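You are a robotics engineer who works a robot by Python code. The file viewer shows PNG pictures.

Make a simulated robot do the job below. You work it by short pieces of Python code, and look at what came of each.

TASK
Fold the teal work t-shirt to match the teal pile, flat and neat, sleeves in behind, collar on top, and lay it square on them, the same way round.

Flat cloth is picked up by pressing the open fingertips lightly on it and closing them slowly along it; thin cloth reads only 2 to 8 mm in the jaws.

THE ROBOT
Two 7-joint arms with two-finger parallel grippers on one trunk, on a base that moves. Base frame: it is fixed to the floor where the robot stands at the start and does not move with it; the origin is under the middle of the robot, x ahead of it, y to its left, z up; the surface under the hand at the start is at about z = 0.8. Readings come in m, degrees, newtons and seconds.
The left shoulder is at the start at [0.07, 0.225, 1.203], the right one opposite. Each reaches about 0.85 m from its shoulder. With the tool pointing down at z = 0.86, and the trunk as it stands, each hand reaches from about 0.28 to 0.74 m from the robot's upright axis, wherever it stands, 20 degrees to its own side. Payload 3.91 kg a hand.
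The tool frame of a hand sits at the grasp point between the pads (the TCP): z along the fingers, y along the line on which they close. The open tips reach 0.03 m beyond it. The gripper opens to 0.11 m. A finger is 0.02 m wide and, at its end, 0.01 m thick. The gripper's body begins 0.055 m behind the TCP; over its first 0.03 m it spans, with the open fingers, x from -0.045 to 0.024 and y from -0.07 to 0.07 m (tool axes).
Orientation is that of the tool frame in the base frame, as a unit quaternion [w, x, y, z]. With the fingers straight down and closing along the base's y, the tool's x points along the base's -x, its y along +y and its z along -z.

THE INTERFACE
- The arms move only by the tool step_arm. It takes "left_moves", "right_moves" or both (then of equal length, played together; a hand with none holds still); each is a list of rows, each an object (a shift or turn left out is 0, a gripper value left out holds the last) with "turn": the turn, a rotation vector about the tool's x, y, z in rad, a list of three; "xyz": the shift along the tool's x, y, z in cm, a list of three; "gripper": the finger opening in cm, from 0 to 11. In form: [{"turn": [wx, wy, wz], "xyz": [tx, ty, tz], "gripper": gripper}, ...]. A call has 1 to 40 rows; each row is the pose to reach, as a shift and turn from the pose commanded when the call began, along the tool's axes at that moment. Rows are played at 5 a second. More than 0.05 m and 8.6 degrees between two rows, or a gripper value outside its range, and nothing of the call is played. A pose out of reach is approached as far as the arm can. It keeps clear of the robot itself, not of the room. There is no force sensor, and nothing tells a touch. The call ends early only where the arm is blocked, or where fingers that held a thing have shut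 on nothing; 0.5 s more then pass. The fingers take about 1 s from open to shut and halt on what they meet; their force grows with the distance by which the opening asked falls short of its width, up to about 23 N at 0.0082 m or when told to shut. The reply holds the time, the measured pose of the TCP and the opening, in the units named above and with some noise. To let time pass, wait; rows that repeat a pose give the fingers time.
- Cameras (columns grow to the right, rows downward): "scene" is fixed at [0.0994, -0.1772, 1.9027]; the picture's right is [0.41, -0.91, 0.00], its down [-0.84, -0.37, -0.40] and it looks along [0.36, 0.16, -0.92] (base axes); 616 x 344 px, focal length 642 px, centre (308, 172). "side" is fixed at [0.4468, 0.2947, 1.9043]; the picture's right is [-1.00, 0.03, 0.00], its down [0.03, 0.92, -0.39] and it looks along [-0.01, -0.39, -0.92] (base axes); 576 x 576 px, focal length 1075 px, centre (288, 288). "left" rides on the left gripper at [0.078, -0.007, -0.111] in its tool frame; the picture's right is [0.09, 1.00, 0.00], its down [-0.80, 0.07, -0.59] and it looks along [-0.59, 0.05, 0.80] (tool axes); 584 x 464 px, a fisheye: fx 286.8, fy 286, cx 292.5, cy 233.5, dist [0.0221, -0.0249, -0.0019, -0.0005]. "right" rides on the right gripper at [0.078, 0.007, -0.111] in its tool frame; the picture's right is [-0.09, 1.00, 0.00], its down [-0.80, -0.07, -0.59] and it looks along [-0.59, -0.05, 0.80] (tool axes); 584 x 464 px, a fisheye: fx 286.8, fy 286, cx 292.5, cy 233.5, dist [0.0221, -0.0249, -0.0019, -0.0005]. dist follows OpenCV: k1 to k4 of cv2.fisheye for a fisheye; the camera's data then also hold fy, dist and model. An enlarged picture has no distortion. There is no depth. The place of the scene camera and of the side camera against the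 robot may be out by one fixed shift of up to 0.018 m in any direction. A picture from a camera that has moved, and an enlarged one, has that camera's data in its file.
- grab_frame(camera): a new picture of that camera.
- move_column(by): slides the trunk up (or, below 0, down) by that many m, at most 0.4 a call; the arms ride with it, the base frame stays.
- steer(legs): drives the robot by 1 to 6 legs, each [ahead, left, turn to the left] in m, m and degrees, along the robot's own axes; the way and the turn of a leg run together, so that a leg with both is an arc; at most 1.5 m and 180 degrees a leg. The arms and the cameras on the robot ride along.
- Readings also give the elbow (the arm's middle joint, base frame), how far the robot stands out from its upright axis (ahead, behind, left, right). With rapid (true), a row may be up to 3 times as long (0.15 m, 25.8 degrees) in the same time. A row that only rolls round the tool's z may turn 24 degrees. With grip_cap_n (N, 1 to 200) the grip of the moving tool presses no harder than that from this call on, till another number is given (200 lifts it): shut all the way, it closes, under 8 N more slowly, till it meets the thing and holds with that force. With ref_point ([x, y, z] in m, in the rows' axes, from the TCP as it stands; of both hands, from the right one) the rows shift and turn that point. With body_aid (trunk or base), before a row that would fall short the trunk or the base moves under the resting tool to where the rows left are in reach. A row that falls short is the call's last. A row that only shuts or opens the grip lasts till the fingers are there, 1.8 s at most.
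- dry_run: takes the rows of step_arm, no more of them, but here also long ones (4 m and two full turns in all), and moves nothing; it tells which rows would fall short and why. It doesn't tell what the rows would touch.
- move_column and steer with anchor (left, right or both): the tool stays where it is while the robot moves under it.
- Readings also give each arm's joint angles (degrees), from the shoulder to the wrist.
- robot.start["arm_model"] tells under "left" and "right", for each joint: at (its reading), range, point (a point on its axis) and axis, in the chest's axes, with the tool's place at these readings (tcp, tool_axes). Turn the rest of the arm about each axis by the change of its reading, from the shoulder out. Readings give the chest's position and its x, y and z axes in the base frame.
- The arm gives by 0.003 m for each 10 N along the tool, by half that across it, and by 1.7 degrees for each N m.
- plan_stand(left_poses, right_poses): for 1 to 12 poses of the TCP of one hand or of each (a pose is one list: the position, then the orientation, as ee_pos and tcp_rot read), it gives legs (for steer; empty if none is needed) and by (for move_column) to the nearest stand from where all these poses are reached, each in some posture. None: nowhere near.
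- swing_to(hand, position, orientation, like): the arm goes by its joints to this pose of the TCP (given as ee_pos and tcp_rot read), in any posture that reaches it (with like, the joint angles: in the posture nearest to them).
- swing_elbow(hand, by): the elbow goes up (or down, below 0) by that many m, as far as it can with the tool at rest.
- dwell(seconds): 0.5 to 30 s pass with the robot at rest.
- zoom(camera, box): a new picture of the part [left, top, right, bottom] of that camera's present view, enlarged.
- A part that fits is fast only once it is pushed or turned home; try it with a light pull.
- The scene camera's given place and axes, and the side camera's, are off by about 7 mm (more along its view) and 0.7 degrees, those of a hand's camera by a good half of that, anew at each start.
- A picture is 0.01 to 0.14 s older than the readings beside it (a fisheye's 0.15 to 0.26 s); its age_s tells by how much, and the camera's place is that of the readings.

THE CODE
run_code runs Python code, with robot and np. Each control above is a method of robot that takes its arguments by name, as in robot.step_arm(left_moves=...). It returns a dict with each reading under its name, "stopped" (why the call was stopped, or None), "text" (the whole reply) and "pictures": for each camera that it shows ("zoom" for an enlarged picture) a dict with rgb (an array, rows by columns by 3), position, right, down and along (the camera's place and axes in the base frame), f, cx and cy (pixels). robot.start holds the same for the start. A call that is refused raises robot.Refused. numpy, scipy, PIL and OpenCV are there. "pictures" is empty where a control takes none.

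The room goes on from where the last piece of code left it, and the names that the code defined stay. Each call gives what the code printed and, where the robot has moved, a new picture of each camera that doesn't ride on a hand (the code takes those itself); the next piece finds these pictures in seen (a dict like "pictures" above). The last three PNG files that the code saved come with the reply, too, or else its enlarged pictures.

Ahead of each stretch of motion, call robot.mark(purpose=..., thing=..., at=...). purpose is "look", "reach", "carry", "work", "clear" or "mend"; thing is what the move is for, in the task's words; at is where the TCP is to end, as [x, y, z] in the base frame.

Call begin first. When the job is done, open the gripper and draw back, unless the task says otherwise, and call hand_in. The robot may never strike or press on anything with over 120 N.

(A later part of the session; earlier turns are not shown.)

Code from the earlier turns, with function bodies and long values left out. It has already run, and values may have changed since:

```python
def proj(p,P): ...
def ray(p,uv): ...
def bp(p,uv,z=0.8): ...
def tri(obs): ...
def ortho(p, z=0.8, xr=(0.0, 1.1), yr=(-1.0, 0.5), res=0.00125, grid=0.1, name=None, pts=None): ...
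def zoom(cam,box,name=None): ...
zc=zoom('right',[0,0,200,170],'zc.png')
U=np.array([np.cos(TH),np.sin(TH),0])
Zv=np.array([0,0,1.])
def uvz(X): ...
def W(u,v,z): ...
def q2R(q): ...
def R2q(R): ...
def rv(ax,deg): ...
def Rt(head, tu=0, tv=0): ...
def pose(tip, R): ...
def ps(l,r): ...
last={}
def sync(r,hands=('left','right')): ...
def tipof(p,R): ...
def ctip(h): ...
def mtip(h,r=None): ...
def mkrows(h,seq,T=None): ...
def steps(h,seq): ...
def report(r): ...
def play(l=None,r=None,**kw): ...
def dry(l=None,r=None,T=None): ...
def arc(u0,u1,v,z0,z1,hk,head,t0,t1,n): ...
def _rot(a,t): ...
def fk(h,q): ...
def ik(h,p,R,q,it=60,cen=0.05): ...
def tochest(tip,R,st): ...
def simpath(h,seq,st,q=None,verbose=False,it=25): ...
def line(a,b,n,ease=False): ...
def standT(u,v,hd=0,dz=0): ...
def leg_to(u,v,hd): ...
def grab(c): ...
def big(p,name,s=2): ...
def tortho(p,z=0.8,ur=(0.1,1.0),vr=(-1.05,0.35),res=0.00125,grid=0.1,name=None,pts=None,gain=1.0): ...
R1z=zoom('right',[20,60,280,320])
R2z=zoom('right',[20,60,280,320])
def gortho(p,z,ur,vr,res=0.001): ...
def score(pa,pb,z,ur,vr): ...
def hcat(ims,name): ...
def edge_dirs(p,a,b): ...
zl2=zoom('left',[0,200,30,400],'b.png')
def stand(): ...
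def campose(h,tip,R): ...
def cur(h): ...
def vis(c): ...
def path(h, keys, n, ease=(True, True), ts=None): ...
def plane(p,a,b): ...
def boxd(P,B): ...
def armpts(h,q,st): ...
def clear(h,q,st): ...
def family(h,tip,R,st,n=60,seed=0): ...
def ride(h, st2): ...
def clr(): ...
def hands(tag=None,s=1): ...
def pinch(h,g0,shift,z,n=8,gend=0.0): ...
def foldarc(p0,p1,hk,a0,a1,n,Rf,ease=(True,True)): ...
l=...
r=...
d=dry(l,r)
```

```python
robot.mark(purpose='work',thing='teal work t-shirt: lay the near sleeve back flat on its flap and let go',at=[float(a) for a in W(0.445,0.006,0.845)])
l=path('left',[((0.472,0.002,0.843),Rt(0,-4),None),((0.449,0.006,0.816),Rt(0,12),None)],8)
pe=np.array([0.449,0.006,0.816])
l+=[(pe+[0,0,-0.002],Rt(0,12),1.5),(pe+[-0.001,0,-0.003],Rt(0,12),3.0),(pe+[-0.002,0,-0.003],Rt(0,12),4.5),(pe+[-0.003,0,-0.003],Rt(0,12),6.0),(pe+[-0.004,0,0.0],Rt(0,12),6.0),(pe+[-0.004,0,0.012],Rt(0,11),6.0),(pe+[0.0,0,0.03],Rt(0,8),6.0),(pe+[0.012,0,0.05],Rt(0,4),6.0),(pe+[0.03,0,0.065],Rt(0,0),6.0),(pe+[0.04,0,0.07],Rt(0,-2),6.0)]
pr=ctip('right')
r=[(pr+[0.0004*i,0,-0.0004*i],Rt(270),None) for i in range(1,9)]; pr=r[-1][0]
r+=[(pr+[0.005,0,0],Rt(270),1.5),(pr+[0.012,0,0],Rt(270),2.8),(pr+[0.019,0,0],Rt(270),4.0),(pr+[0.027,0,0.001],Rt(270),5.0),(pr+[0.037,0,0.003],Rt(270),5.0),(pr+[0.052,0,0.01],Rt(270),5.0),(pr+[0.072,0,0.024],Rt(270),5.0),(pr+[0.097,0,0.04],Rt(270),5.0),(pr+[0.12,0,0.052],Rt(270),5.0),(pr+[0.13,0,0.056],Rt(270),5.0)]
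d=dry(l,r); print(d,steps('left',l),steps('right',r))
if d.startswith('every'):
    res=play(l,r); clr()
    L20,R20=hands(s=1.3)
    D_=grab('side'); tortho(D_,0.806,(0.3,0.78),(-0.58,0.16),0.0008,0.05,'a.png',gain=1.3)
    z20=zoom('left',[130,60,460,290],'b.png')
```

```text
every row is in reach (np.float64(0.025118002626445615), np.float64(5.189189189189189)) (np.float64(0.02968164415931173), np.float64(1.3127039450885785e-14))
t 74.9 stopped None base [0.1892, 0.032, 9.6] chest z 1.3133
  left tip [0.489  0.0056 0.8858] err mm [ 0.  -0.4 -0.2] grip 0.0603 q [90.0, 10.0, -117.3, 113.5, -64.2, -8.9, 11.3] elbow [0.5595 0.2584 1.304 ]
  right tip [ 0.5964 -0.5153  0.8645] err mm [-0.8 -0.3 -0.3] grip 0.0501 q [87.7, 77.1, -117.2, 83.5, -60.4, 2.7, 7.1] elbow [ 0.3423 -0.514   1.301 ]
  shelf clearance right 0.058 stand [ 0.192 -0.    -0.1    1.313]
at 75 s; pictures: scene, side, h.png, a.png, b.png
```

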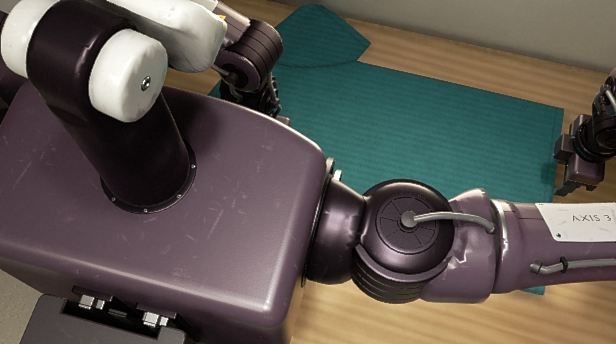

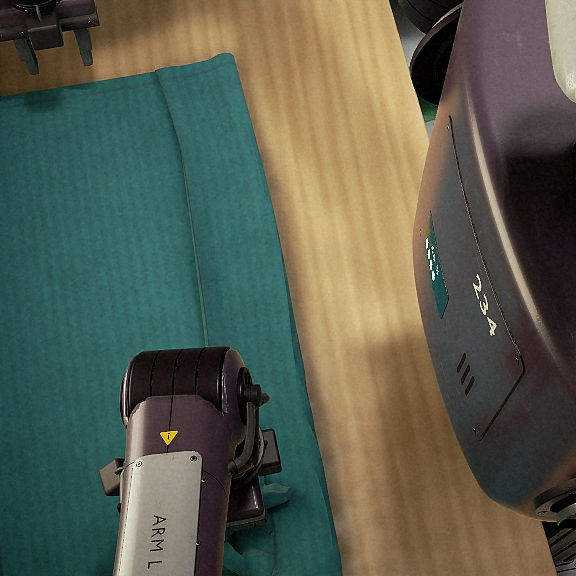

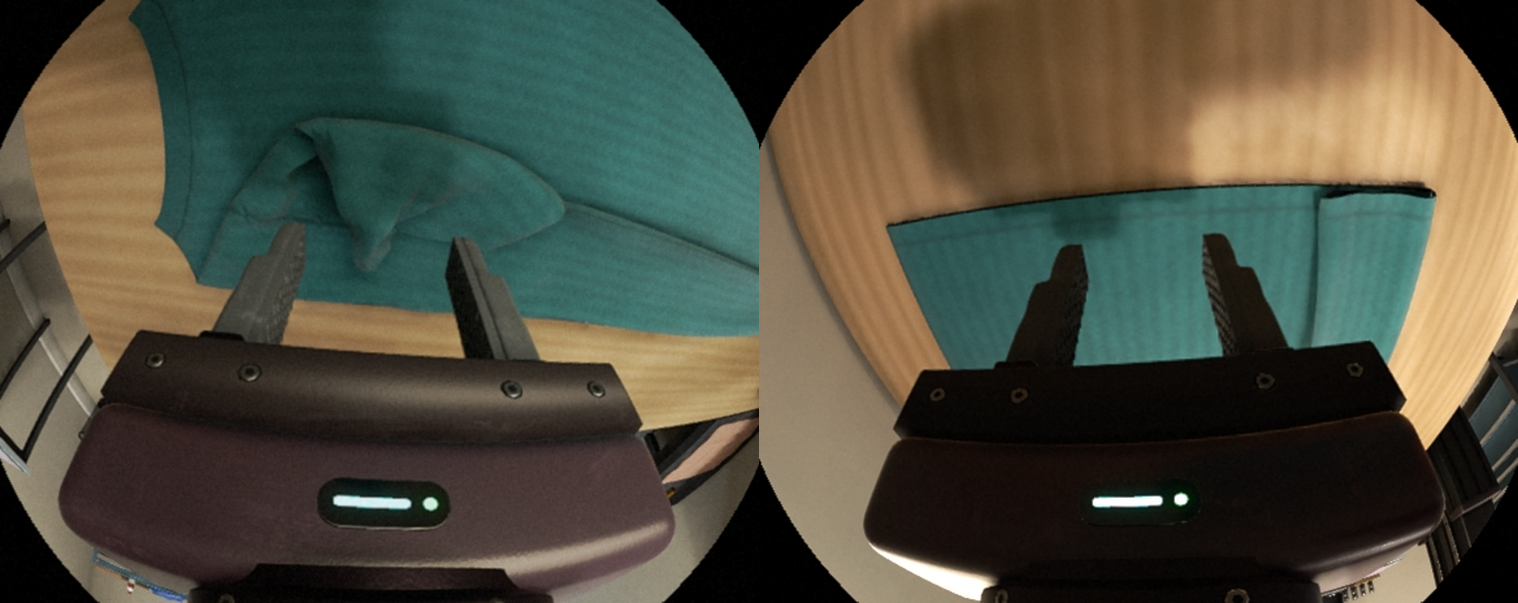

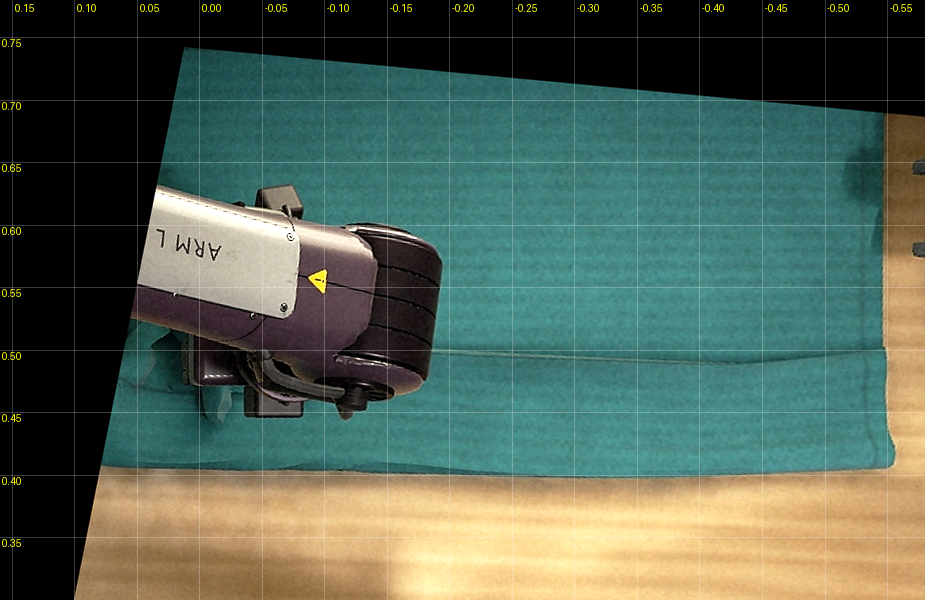

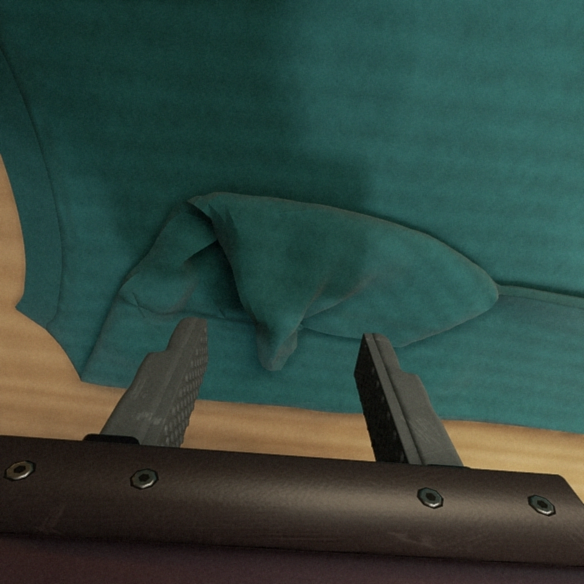

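```python
def tri_path(u0,uf,u1,v,z0,z1,head,t0,t1,n):
    R_=abs(u0-uf); out=[]
    for i in range(1,n+1):
        s=i/n; u=u0+(u1-u0)*s; h=max(R_-abs(u-uf),0)
        out.append(((u,v,max(z0+h,z1 if s>0.5 else z0)),Rt(head,t0+(t1-t0)*s),None))
    return out
st=stand()
for dz in (-0.08,-0.11,-0.14):
    s4=(st[0],st[1],st[2],st[3]+dz)
    l=[((0.65,0.03,0.90),Rt(45),None),((0.805,0.05,0.85),Rt(90),None),((0.81,0.05,0.8),Rt(90),None)]+tri_path(0.79,0.667,0.548,0.05,0.8,0.815,90,0,20,8)+[((0.50,0.05,0.88),Rt(90,20),None)]
    r=[((0.68,-0.51,0.87),Rt(270),None),((0.755,-0.513,0.85),Rt(270),None),((0.76,-0.513,0.8),Rt(270),None)]+tri_path(0.738,0.667,0.605,-0.513,0.8,0.812,270,0,0,8)+[((0.53,-0.513,0.82),Rt(270),None)]
    w,q,o=simpath('right',[cur('right')]+r,s4); wl,ql,ol=simpath('left',[cur('left')]+l,s4)
    print(dz,dry(l,r,standT(st[0],st[1],st[2],dz)),'| clr',[round(clear('right',a[2],s4)[0],3) for a in o],round(w,3),round(wl,3))
```

```text
-0.08 every row is in reach | clr [0.042, 0.072, 0.162, 0.202, 0.118, 0.095, 0.078, 0.067, 0.06, 0.055, 0.05, 0.046, 0.036] 0.0 0.0
-0.11 every row is in reach | clr [0.04, 0.069, 0.154, 0.181, 0.111, 0.09, 0.075, 0.065, 0.057, 0.052, 0.047, 0.044, 0.035] 0.0 0.0
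-0.14 every row is in reach | clr [0.04, 0.072, 0.15, 0.168, 0.107, 0.088, 0.074, 0.065, 0.057, 0.051, 0.046, 0.042, 0.036] 0.0 0.0
at 75 s; pictures: scene, side
```

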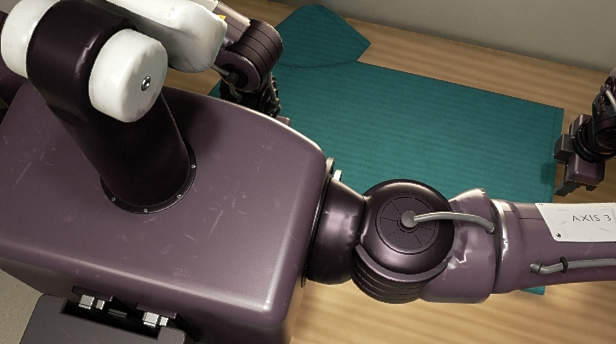

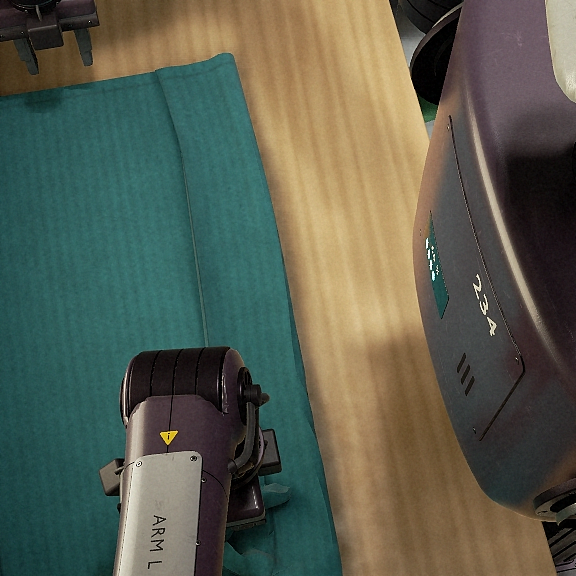

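```python
for q in [(55,392),(20,420),(185,245),(205,222),(322,392)]:
    d=ray(zl2,q); t=(0.9-zl2['position']@U)/(d@U); print(q,uvz(zl2['position']+t*d))
robot.mark(purpose='reach',thing='teal work t-shirt: far sleeve (left hand) and far hem corner (right hand)',at=[float(a) for a in W(0.81,0.05,0.83)])
r_=robot.move_column(by=-0.10,anchor='both'); sync(r_); report(r_); clr()
l=path('left',[((0.65,0.03,0.89),Rt(50),5.0),((0.785,0.05,0.85),Rt(90),4.2)],16)
r=path('right',[((0.757,-0.513,0.845),Rt(270),5.0)],16)
d=dry(l,r); print(d,steps('left',l),steps('right',r))
if d.startswith('every'):
    res=play(l,r); clr()
    L21,R21=hands(s=1.3)
    hcat([tortho(L21,0.802,(0.62,0.96),(-0.17,0.17),0.0006,0.02,gain=1.3),tortho(R21,0.802,(0.62,0.96),(-0.62,-0.3),0.0006,0.02,gain=1.3)],'c.png')
    D_=grab('side'); tortho(D_,0.806,(0.3,0.78),(-0.58,0.16),0.0008,0.05,'a.png',gain=1.3)
```

```text
(55, 392) [ 0.9    -0.5822  1.2856]
(20, 420) [ 0.9    -0.5908  1.3018]
(185, 245) [ 0.9    -0.5867  1.1619]
(205, 222) [ 0.9    -0.5883  1.1334]
(322, 392) [ 0.9    -0.3165  1.286 ]
t 77.0 stopped None base [0.1892, 0.032, 9.6] chest z 1.2132
  left tip [0.489  0.0057 0.8871] err mm [0. 0. 0.] grip 0.0603 q [101.4, 13.7, -106.1, 122.8, -72.2, 3.8, 18.1] elbow [0.5524 0.2759 1.266 ]
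  right tip [ 0.5963 -0.5147  0.8646] err mm [0. 0. 0.] grip 0.0501 q [98.3, 83.4, -108.9, 90.0, -79.1, 1.0, 6.3] elbow [ 0.3117 -0.521   1.215 ]
  shelf clearance right 0.040 stand [ 0.192 -0.    -0.1    1.213]
every row is in reach (np.float64(0.02381063562925572), np.float64(6.3896501089059985)) (np.float64(0.011483633932083289), np.float64(0.011926915321078967))
t 81.5 stopped None base [0.1892, 0.032, 9.6] chest z 1.2125
  left tip [0.785  0.0501 0.8494] err mm [-0.   0.1 -0.6] grip 0.0414 q [93.7, 3.9, -114.8, 54.2, -71.6, 17.0, 52.6] elbow [0.561  0.2257 1.224 ]
  right tip [ 0.757  -0.5134  0.8453] err mm [ 0.  -0.4  0.3] grip 0.0501 q [90.7, 45.8, -114.5, 40.4, -74.0, 18.1, -3.0] elbow [ 0.4807 -0.4281  1.207 ]
  shelf clearance right 0.150 stand [ 0.192 -0.    -0.1    1.212]
at 82 s; pictures: scene, side, h.png, c.png, a.png
```

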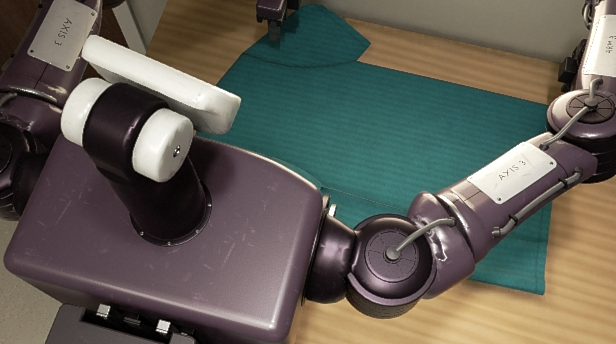

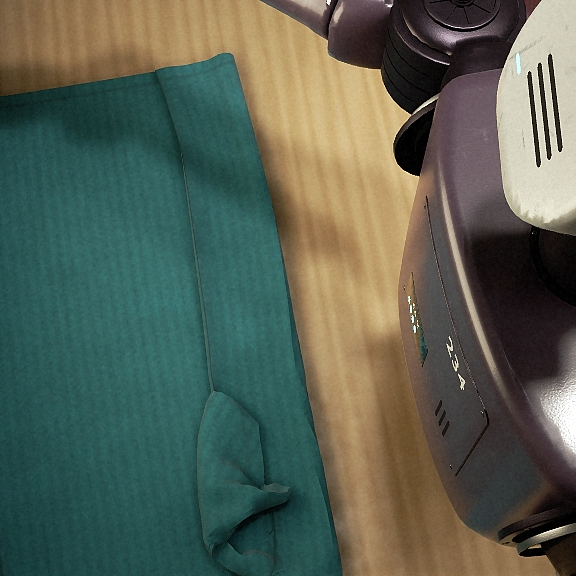

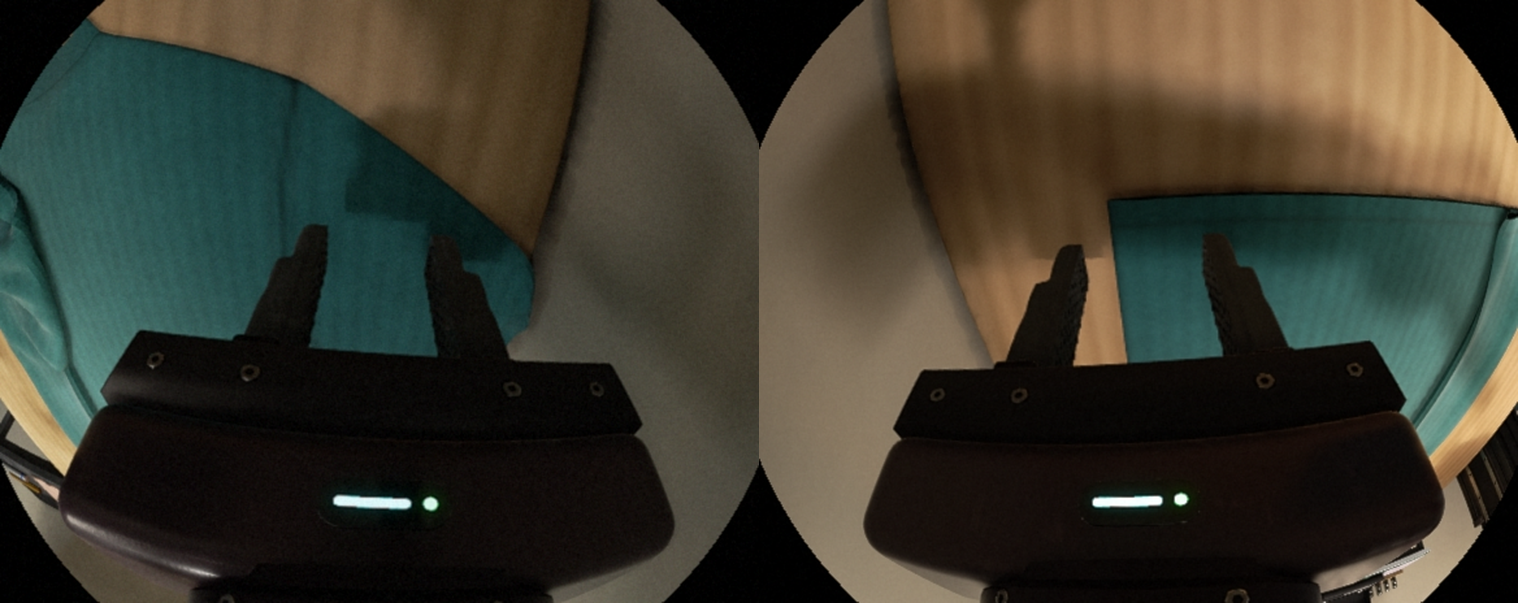

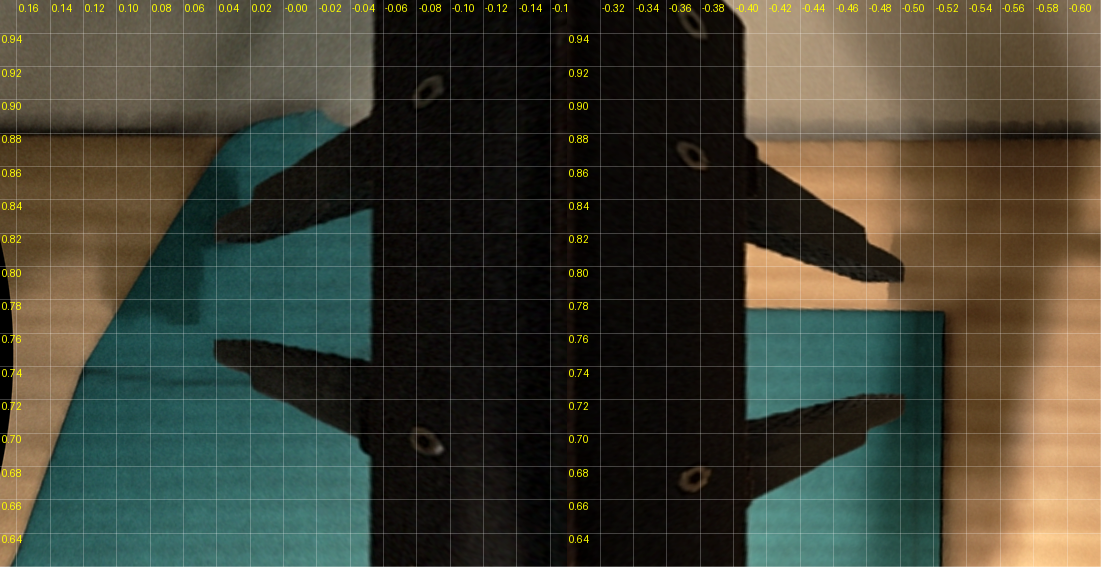

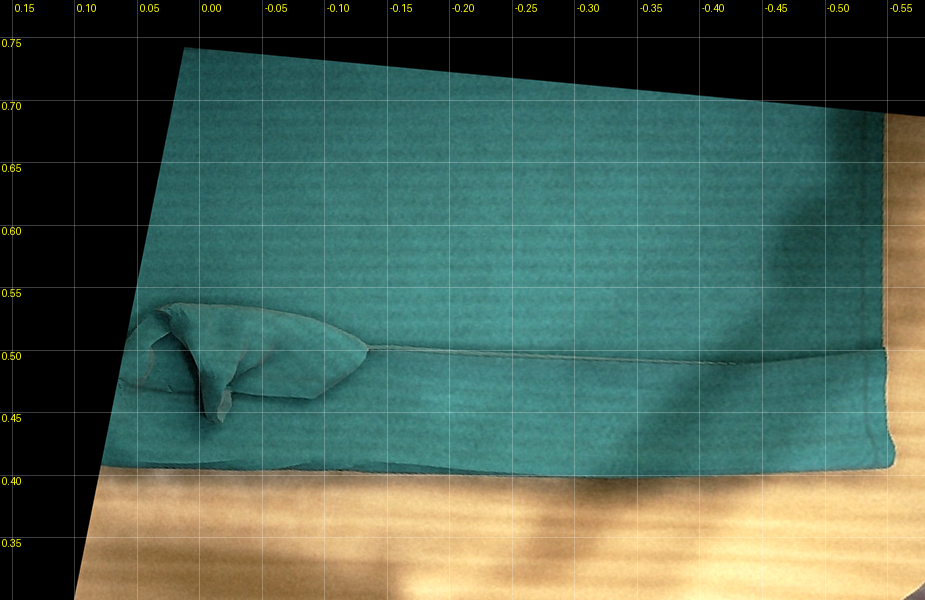

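```python
l=path('left',[((0.808,0.048,0.813),Rt(90),5.0),((0.809,0.048,0.8002),Rt(90),5.0)],7,ts=[0,0.62,1])
r=path('right',[((0.758,-0.512,0.813),Rt(270),4.6),((0.758,-0.512,0.8002),Rt(270),4.6)],7,ts=[0,0.62,1])
d=dry(l,r); print(d)
res=play(l,r)
L22,R22=hands(s=1.3)
```

```text
every row is in reach
t 83.2 stopped None base [0.1892, 0.032, 9.6] chest z 1.2128
  left tip [0.8101 0.0477 0.8027] err mm [ 1.1 -0.3  2.5] grip 0.0498 q [86.3, -5.9, -121.5, 34.0, -68.0, 22.7, 45.7] elbow [0.5566 0.1757 1.184 ]
  right tip [ 0.7583 -0.5122  0.8025] err mm [ 0.3 -0.2  2.3] grip 0.0471 q [84.4, 41.9, -114.7, 33.8, -69.4, 20.5, -3.5] elbow [ 0.4925 -0.4129  1.182 ]
at 83 s; pictures: scene, side, h.png
```

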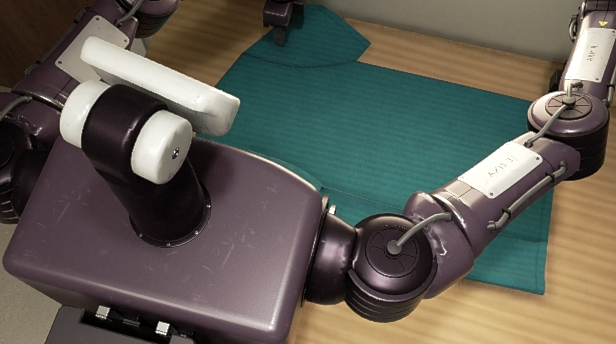

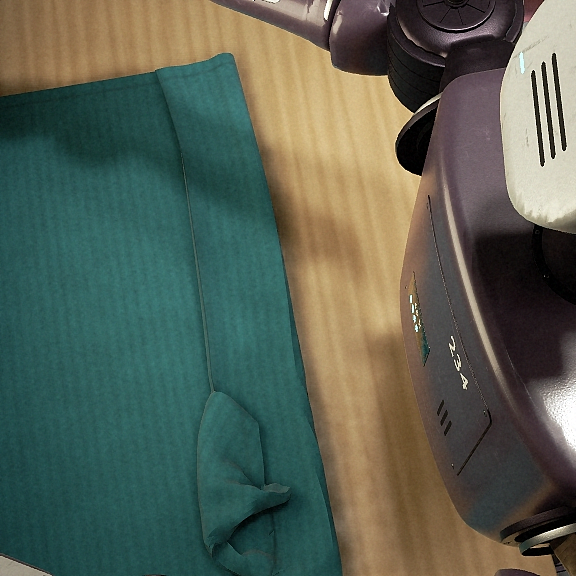

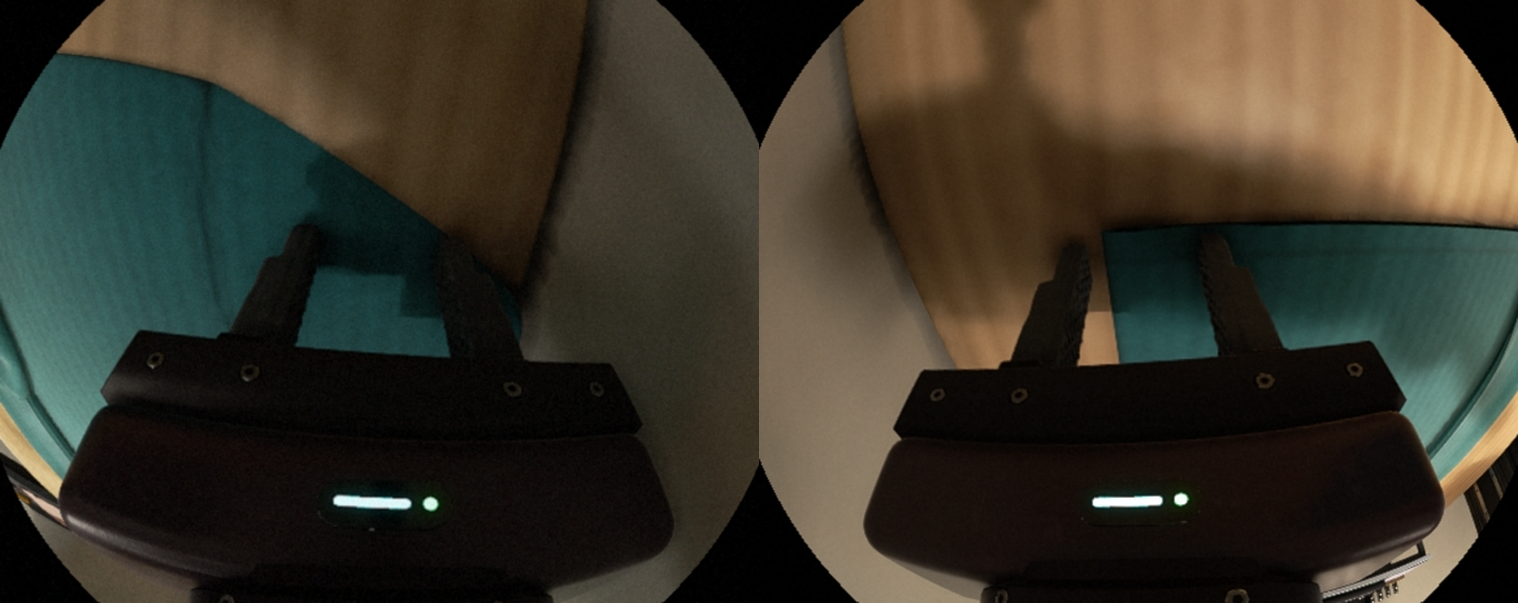

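```python
l=pinch('left',5.0,(-0.0225,0),0.8006); r=pinch('right',4.6,(-0.0205,0),0.8006)
res=play(l,r)
L23,R23=hands(s=1.3)
S=grab('scene'); tortho(S,0.802,(0.35,0.95),(-0.65,0.3),0.001,0.05,'a.png')
```

```text
t 85.3 stopped None base [0.1892, 0.032, 9.6] chest z 1.2126
  left tip [0.7879 0.048  0.8028] err mm [ 1.4 -0.   2.2] grip 0.0042 q [87.9, 1.0, -116.5, 47.6, -68.0, 15.7, 50.5] elbow [0.5605 0.2106 1.193 ]
  right tip [ 0.7375 -0.5114  0.8026] err mm [0.  0.6 2. ] grip 0.0039 q [85.7, 49.6, -111.7, 45.9, -69.2, 15.0, -0.8] elbow [ 0.466  -0.4429  1.19  ]
at 85 s; pictures: scene, side, h.png, a.png
```

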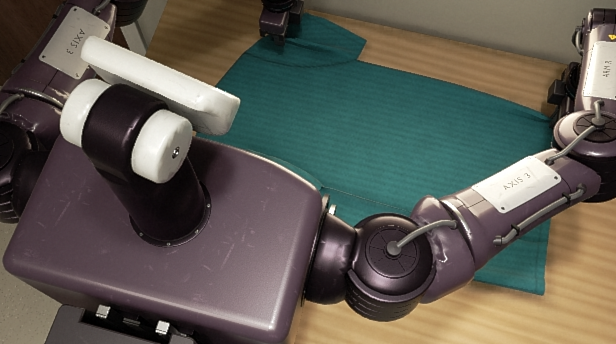

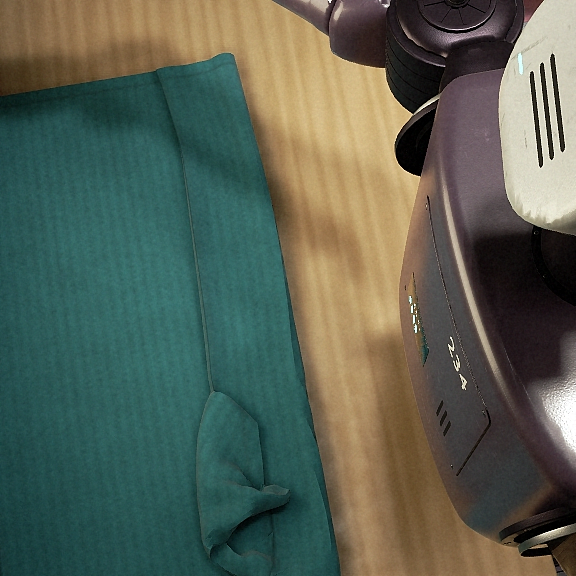

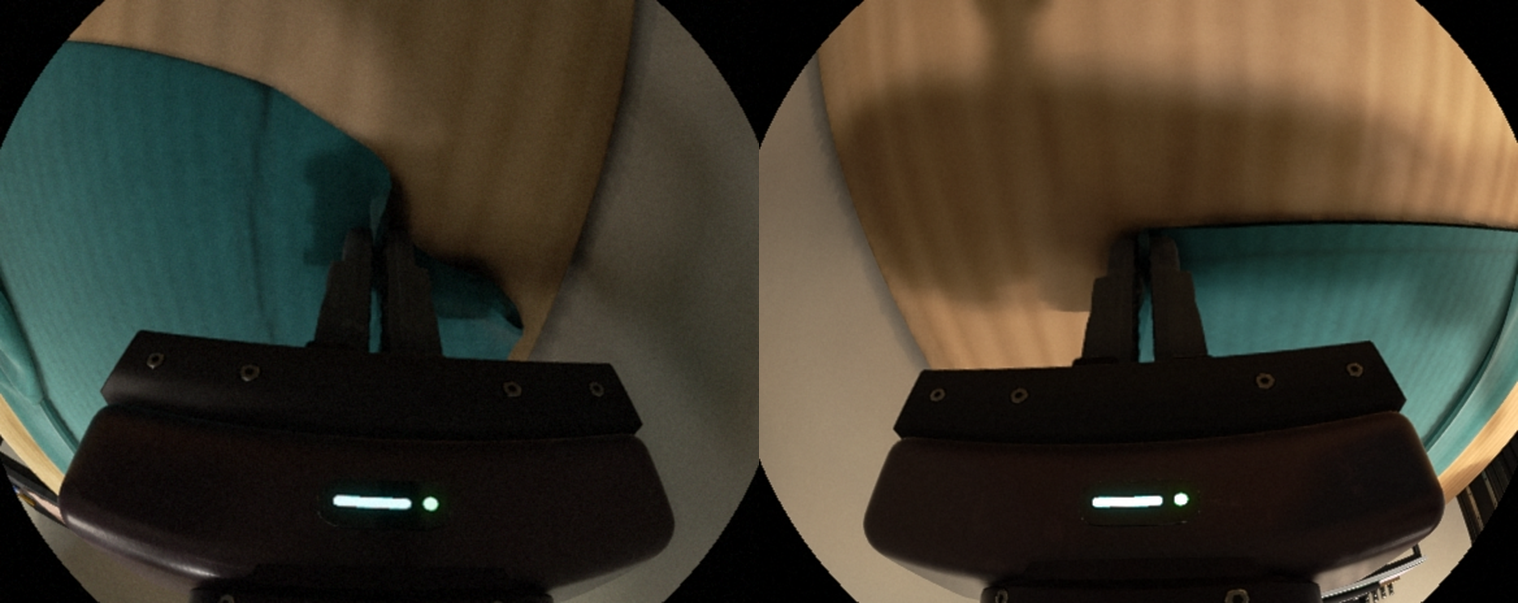

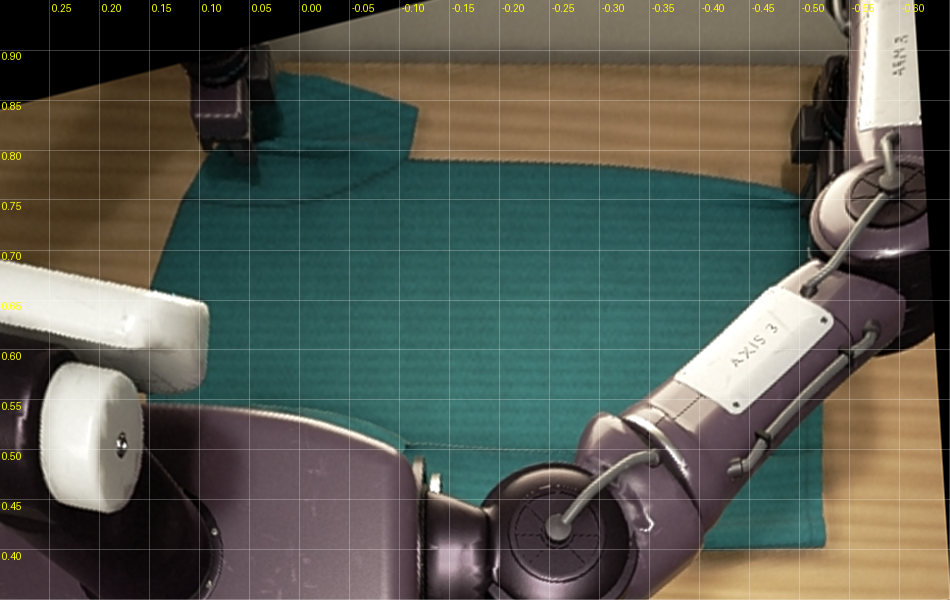

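```python
robot.mark(purpose='work',thing='teal work t-shirt: fold the far side and sleeve in over the back',at=[float(a) for a in W(0.578,0.05,0.85)])
ts=[0,0.2,0.4,0.5,0.72,1]
l=path('left',[((0.752,0.049,0.856),Rt(90),None),((0.705,0.051,0.903),Rt(90,2),None),((0.674,0.051,0.912),Rt(90,4),None),((0.632,0.051,0.871),Rt(90,9),None),((0.581,0.05,0.820),Rt(90,15),None)],20,ts=ts)
r=path('right',[((0.717,-0.513,0.833),Rt(270),None),((0.691,-0.514,0.858),Rt(270),None),((0.674,-0.514,0.862),Rt(270),None),((0.652,-0.514,0.841),Rt(270),None),((0.625,-0.514,0.813),Rt(270),None)],20,ts=ts)
d=dry(l,r); print(d,steps('left',l),steps('right',r))
if d.startswith('every'):
    res=play(l,r); clr()
    L24,R24=hands(s=1.3)
    S=grab('scene'); tortho(S,0.808,(0.35,0.95),(-0.65,0.3),0.001,0.05,'a.png')
    D_=grab('side'); tortho(D_,0.806,(0.3,0.78),(-0.58,0.16),0.0008,0.05,'b.png',gain=1.3)
```

```text
every row is in reach (np.float64(0.01944497465517226), np.float64(1.2556504269211448)) (np.float64(0.01069332589484098), np.float64(1.1300248573899564e-14))
t 90.5 stopped None base [0.1892, 0.032, 9.6] chest z 1.2136
  left tip [0.5808 0.0504 0.8195] err mm [-0.2  0.4 -0.5] grip 0.0039 q [95.6, 19.1, -117.9, 117.6, -65.9, -22.0, 96.1] elbow [0.5502 0.3047 1.233 ]
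  right tip [ 0.6248 -0.5142  0.8134] err mm [-0.2 -0.2  0.4] grip 0.0039 q [89.5, 75.6, -109.4, 81.2, -70.0, 2.8, 5.6] elbow [ 0.3508 -0.5114  1.206 ]
  shelf clearance right 0.049 stand [ 0.192 -0.    -0.1    1.214]
at 90 s; pictures: scene, side, h.png, a.png, b.png
```

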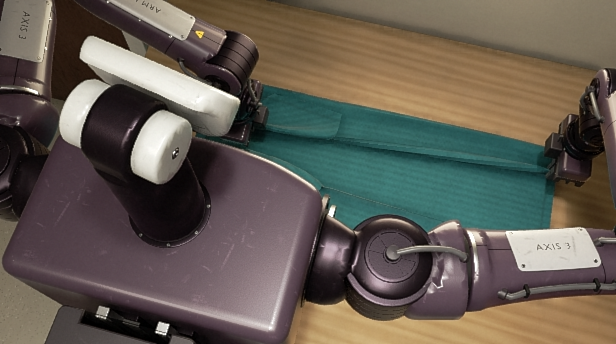

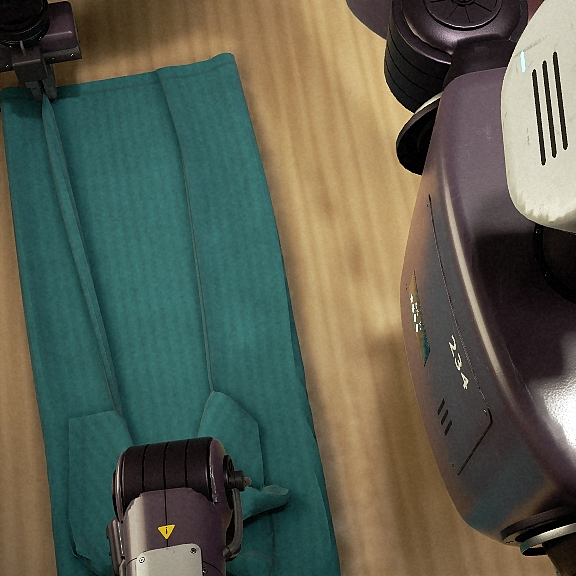

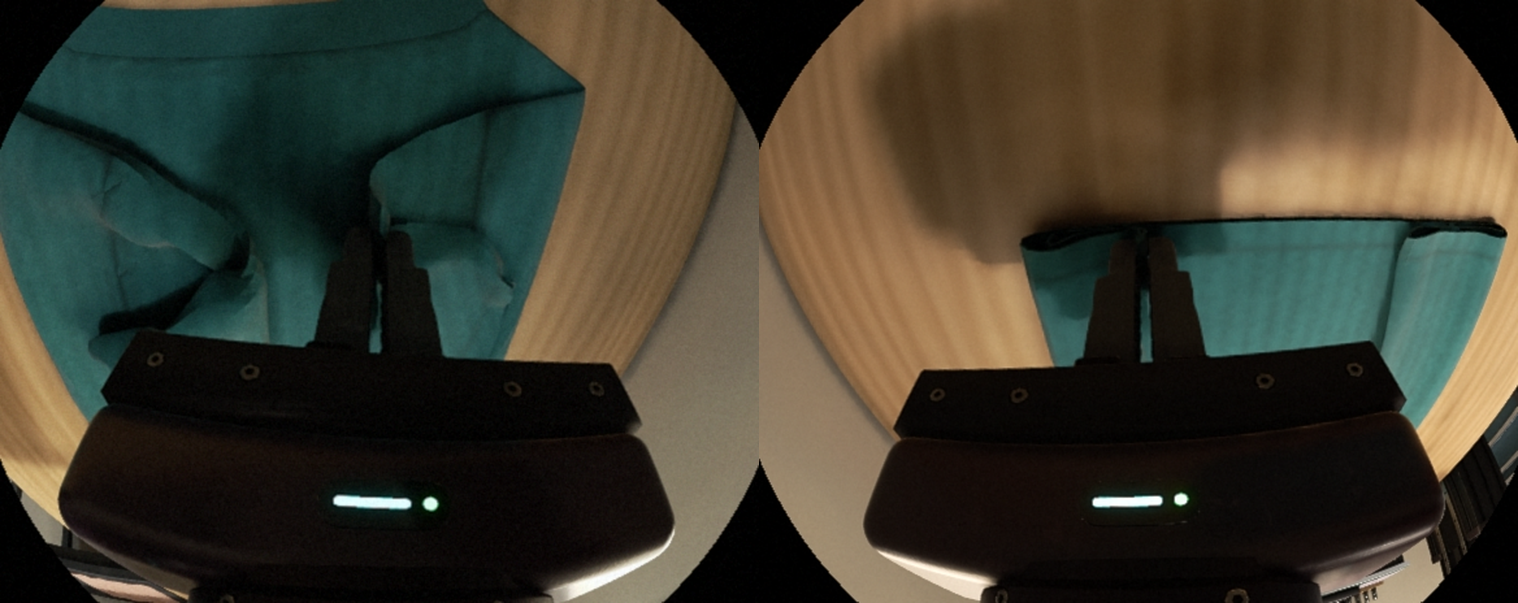

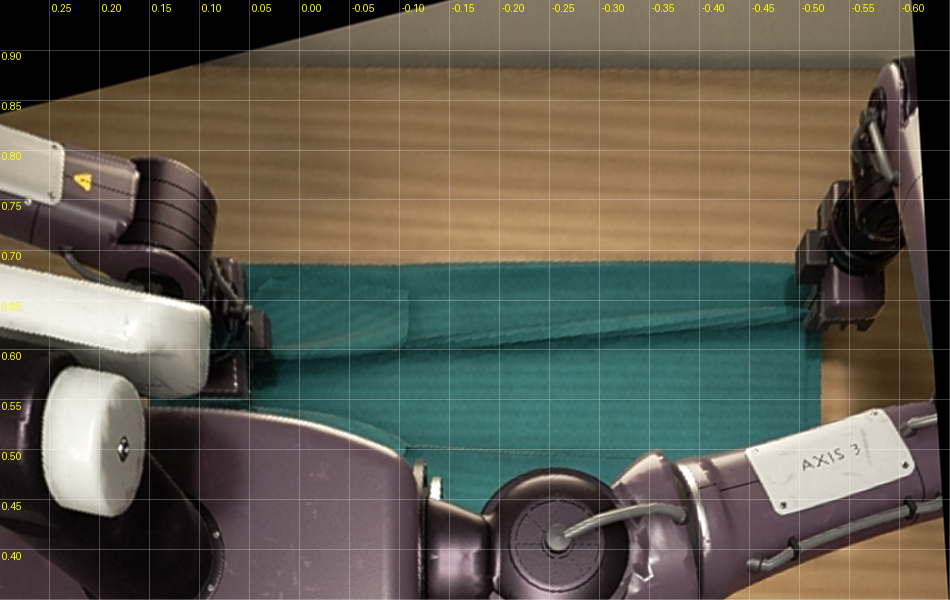

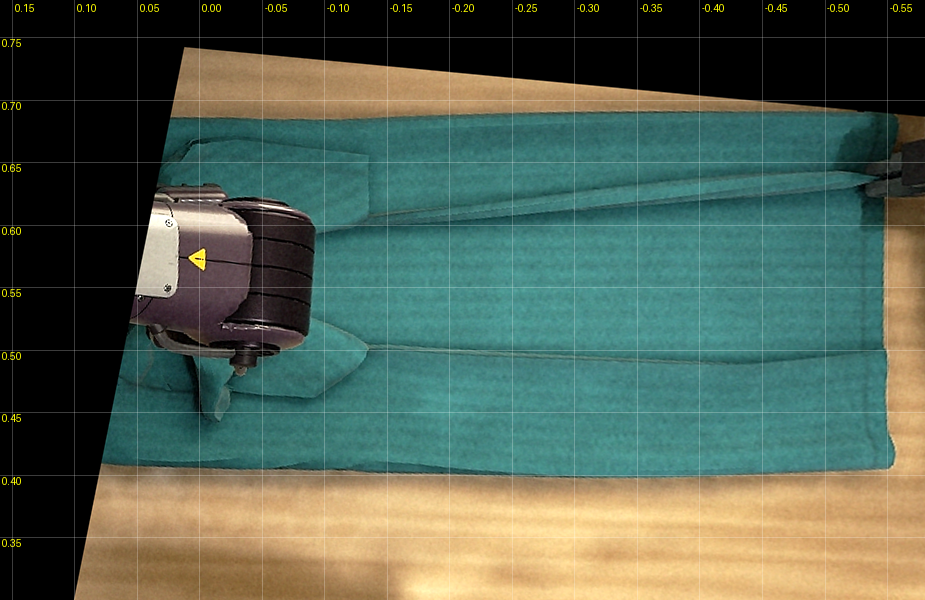

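```python
l=[((0.578,0.05,0.8195),Rt(90,17),None),((0.572,0.05,0.819),Rt(90,20),None),((0.566,0.05,0.818),Rt(90,23),None),((0.563,0.05,0.818),Rt(90,25),None)]
r=[((0.621,-0.514,0.8125),Rt(270),None),((0.614,-0.514,0.812),Rt(270),None),((0.607,-0.514,0.8115),Rt(270),None),((0.602,-0.514,0.811),Rt(270),None)]
l+=[((0.562,0.05,0.819),Rt(90,25),1.3),((0.560,0.05,0.821),Rt(90,25),2.2),((0.557,0.05,0.823),Rt(90,25),2.6),((0.551,0.05,0.824),Rt(90,25),2.6),((0.543,0.05,0.826),Rt(90,24),2.6),((0.534,0.05,0.829),Rt(90,22),2.6),((0.526,0.05,0.836),Rt(90,19),2.6),((0.521,0.047,0.852),Rt(90,14),3.0),((0.52,0.04,0.875),Rt(90,9),4.0),((0.522,0.03,0.897),Rt(90,4),5.0),((0.524,0.025,0.905),Rt(90,2),5.0)]
r+=[((0.598,-0.514,0.811),Rt(270),1.5),((0.591,-0.514,0.8105),Rt(270),2.8),((0.581,-0.514,0.8105),Rt(270),3.4),((0.569,-0.514,0.8105),Rt(270),3.4),((0.557,-0.514,0.8105),Rt(270),3.4),((0.546,-0.514,0.811),Rt(270),3.4),((0.537,-0.514,0.814),Rt(270),3.4),((0.531,-0.512,0.828),Rt(270),3.8),((0.53,-0.505,0.85),Rt(270),4.4),((0.533,-0.495,0.875),Rt(270),5.0),((0.535,-0.49,0.885),Rt(270),5.0)]
d=dry(l,r); print(d,steps('left',l),steps('right',r))
if d.startswith('every'):
    robot.mark(purpose='clear',thing='teal work t-shirt: set the far flap, let go and brush its edge flat',at=[float(a) for a in W(0.524,0.025,0.935)])
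    res=play(l,r); clr()
    L25,R25=hands(s=1.3)
    z25=zoom('left',[110,20,480,290],'a.png')
    D_=grab('side'); tortho(D_,0.806,(0.3,0.78),(-0.58,0.16),0.0008,0.05,'b.png',gain=1.3)
```

```text
every row is in reach (np.float64(0.02486537430138097), np.float64(5.000000000000005)) (np.float64(0.027092434368288138), np.float64(1.3127039450885785e-14))
t 94.5 stopped None base [0.1892, 0.032, 9.6] chest z 1.2133
  left tip [0.5241 0.0258 0.9031] err mm [ 0.1  0.8 -1.9] grip 0.0501 q [108.6, 17.2, -110.0, 123.6, -68.8, 5.1, 104.7] elbow [0.5403 0.2942 1.3   ]
  right tip [ 0.5351 -0.4903  0.8847] err mm [ 0.1 -0.3 -0.3] grip 0.0498 q [93.8, 95.3, -99.6, 106.6, -84.5, -2.2, 10.7] elbow [ 0.25   -0.5256  1.21  ]
  shelf clearance right 0.035 stand [ 0.192 -0.    -0.1    1.213]
at 95 s; pictures: scene, side, h.png, a.png, b.png
```

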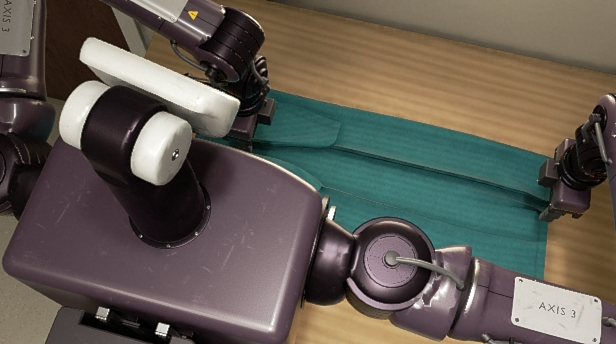

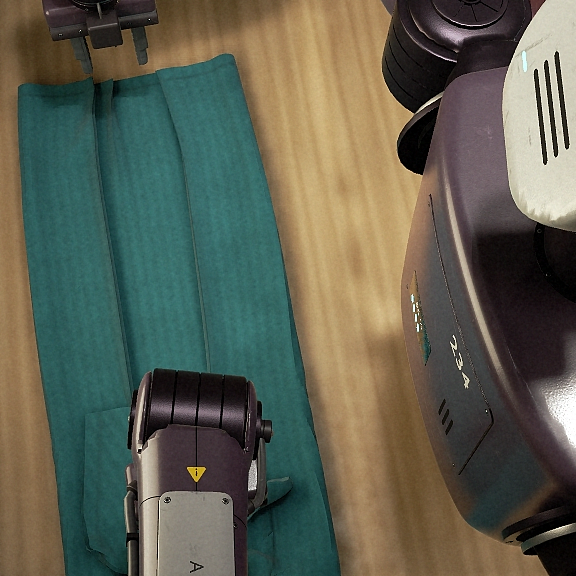

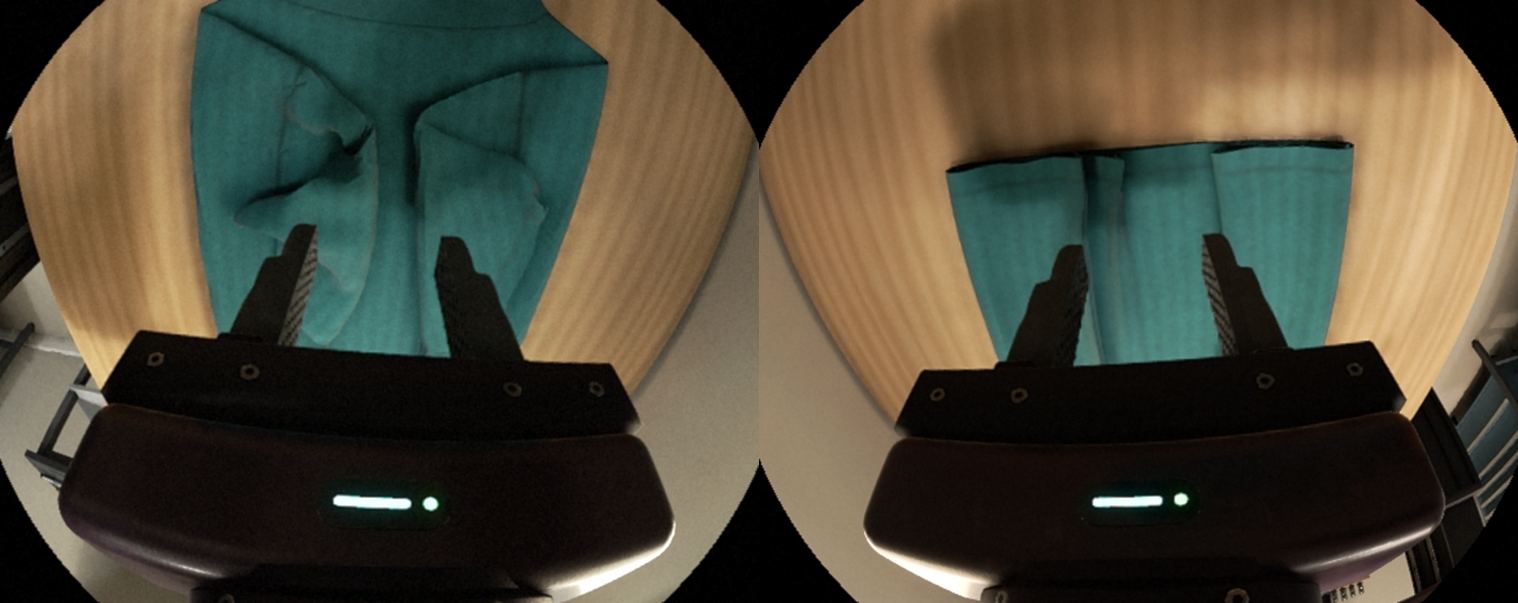

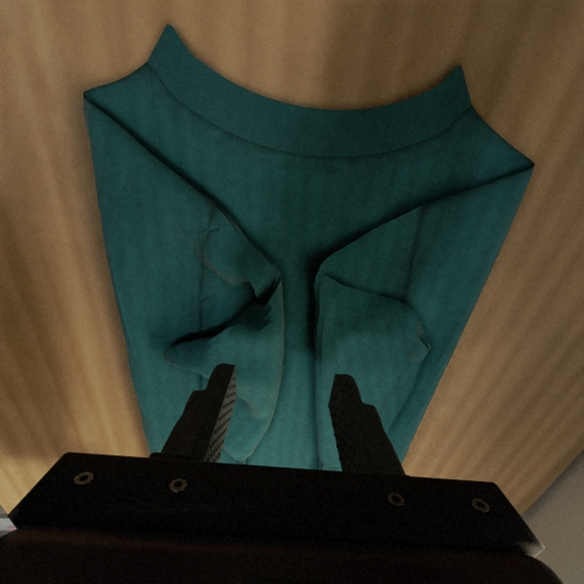

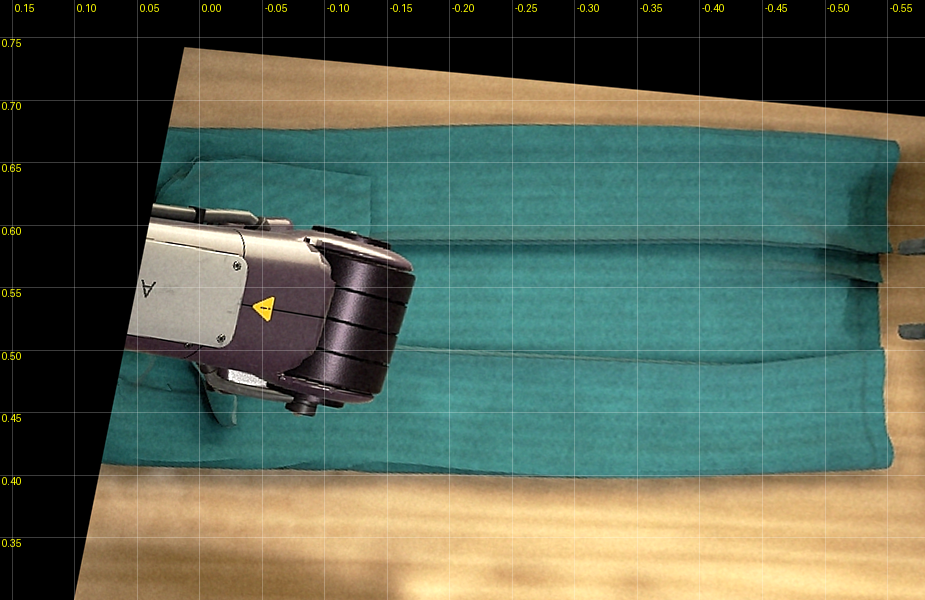

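```python
zh=zoom('right',[120,70,480,260],'a.png')
zs_=zoom('side',[0,20,250,200],'b.png')
def ps2(l,r):
    kw={}
    if l: kw['left_poses']=l
    if r: kw['right_poses']=r
    a=robot.plan_stand(**kw); lg=a.get('legs')
    if lg is None: return None
    x,y,h=last['robot x, y, heading']; p=np.array([x,y,0.])
    for g in lg: p=p+rv(Zv,h+g[2]/2)@np.array([g[0],g[1],0]); h+=g[2]
    return np.round(uvz(p)[:2],3).tolist(),round(h-9.7,1),round(last['chest position'][2]+a['by'],2)
for hl,hr in ((0,180),(0,0)):
    print('H0',hl,hr,ps2([pose((0.615,-0.505,0.8),Rt(hl))],[pose((0.455,-0.505,0.8),Rt(hr))]))
    print('H2',hl,hr,ps2([pose((0.615,0.12,0.82),Rt(hl))],[pose((0.455,0.12,0.82),Rt(hr))]))
    print('P0',hl,hr,ps2([pose((0.615,-0.16,0.8),Rt(hl))],[pose((0.455,-0.16,0.8),Rt(hr))]))
    print('H0+H2',ps2([pose((0.615,-0.505,0.8),Rt(hl)),pose((0.615,0.12,0.82),Rt(hl))],[pose((0.455,-0.505,0.8),Rt(hr)),pose((0.455,0.12,0.82),Rt(hr))]))
for vv in (0.1,0.2,0.3,0.4,0.5):
    print('leg test',vv,ps2([pose((0.72,vv+0.3,0.9),Rt(90))],[pose((0.72,vv-0.3,0.9),Rt(270))]))
for tip in [(0.6,-0.75,0.85),(0.5,-0.78,0.85),(0.4,-0.8,0.85),(0.3,-0.82,0.85),(0.2,-0.85,0.85),(0.1,-0.85,0.85),(0.5,-0.85,0.85),(0.3,-0.9,0.85)]:
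    print('right limit',tip,ps2([pose(tip,Rt(90))],None))
print('orange',uvz(tri([(R1z,proj(R1z,W(0.188,-0.633,0.845))),(R2z,proj(R2z,W(0.184,-0.639,0.845))),(zc,(226,443))])[0]))
```

```text
H0 0 180 ([0.191, -0.3], -15.1, 1.11)
H2 0 180 ([0.192, -0.0], -0.1, 1.21)
P0 0 180 ([0.192, -0.075], -0.1, 1.21)
H0+H2 None
H0 0 0 ([0.191, -0.3], -15.1, 1.11)
H2 0 0 ([0.192, -0.0], -0.1, 0.81)
P0 0 0 ([0.192, -0.075], -0.1, 1.21)
H0+H2 None
leg test 0.1 ([0.192, -0.0], -0.1, 1.21)
leg test 0.2 ([0.192, -0.0], -0.1, 1.11)
leg test 0.3 ([0.343, 0.599], -0.1, 1.21)
leg test 0.4 ([0.268, 0.6], -0.1, 1.21)
leg test 0.5 ([0.193, 0.6], -0.1, 1.21)
right limit (0.6, -0.75, 0.85) ([0.041, -0.3], -90.1, 1.21)
right limit (0.5, -0.78, 0.85) ([0.041, -0.3], -90.1, 1.21)
right limit (0.4, -0.8, 0.85) ([0.041, -0.225], -90.1, 1.11)
right limit (0.3, -0.82, 0.85) ([0.041, -0.225], -90.1, 1.11)
right limit (0.2, -0.85, 0.85) ([0.041, -0.3], -90.1, 1.21)
right limit (0.1, -0.85, 0.85) ([0.041, -0.3], -90.1, 1.21)
right limit (0.5, -0.85, 0.85) ([0.041, -0.3], -90.1, 1.11)
right limit (0.3, -0.9, 0.85) ([0.041, -0.3], -90.1, 1.11)
orange [ 0.1703 -0.6587  0.8006]
at 95 s; pictures: scene, side, a.png, b.png
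```

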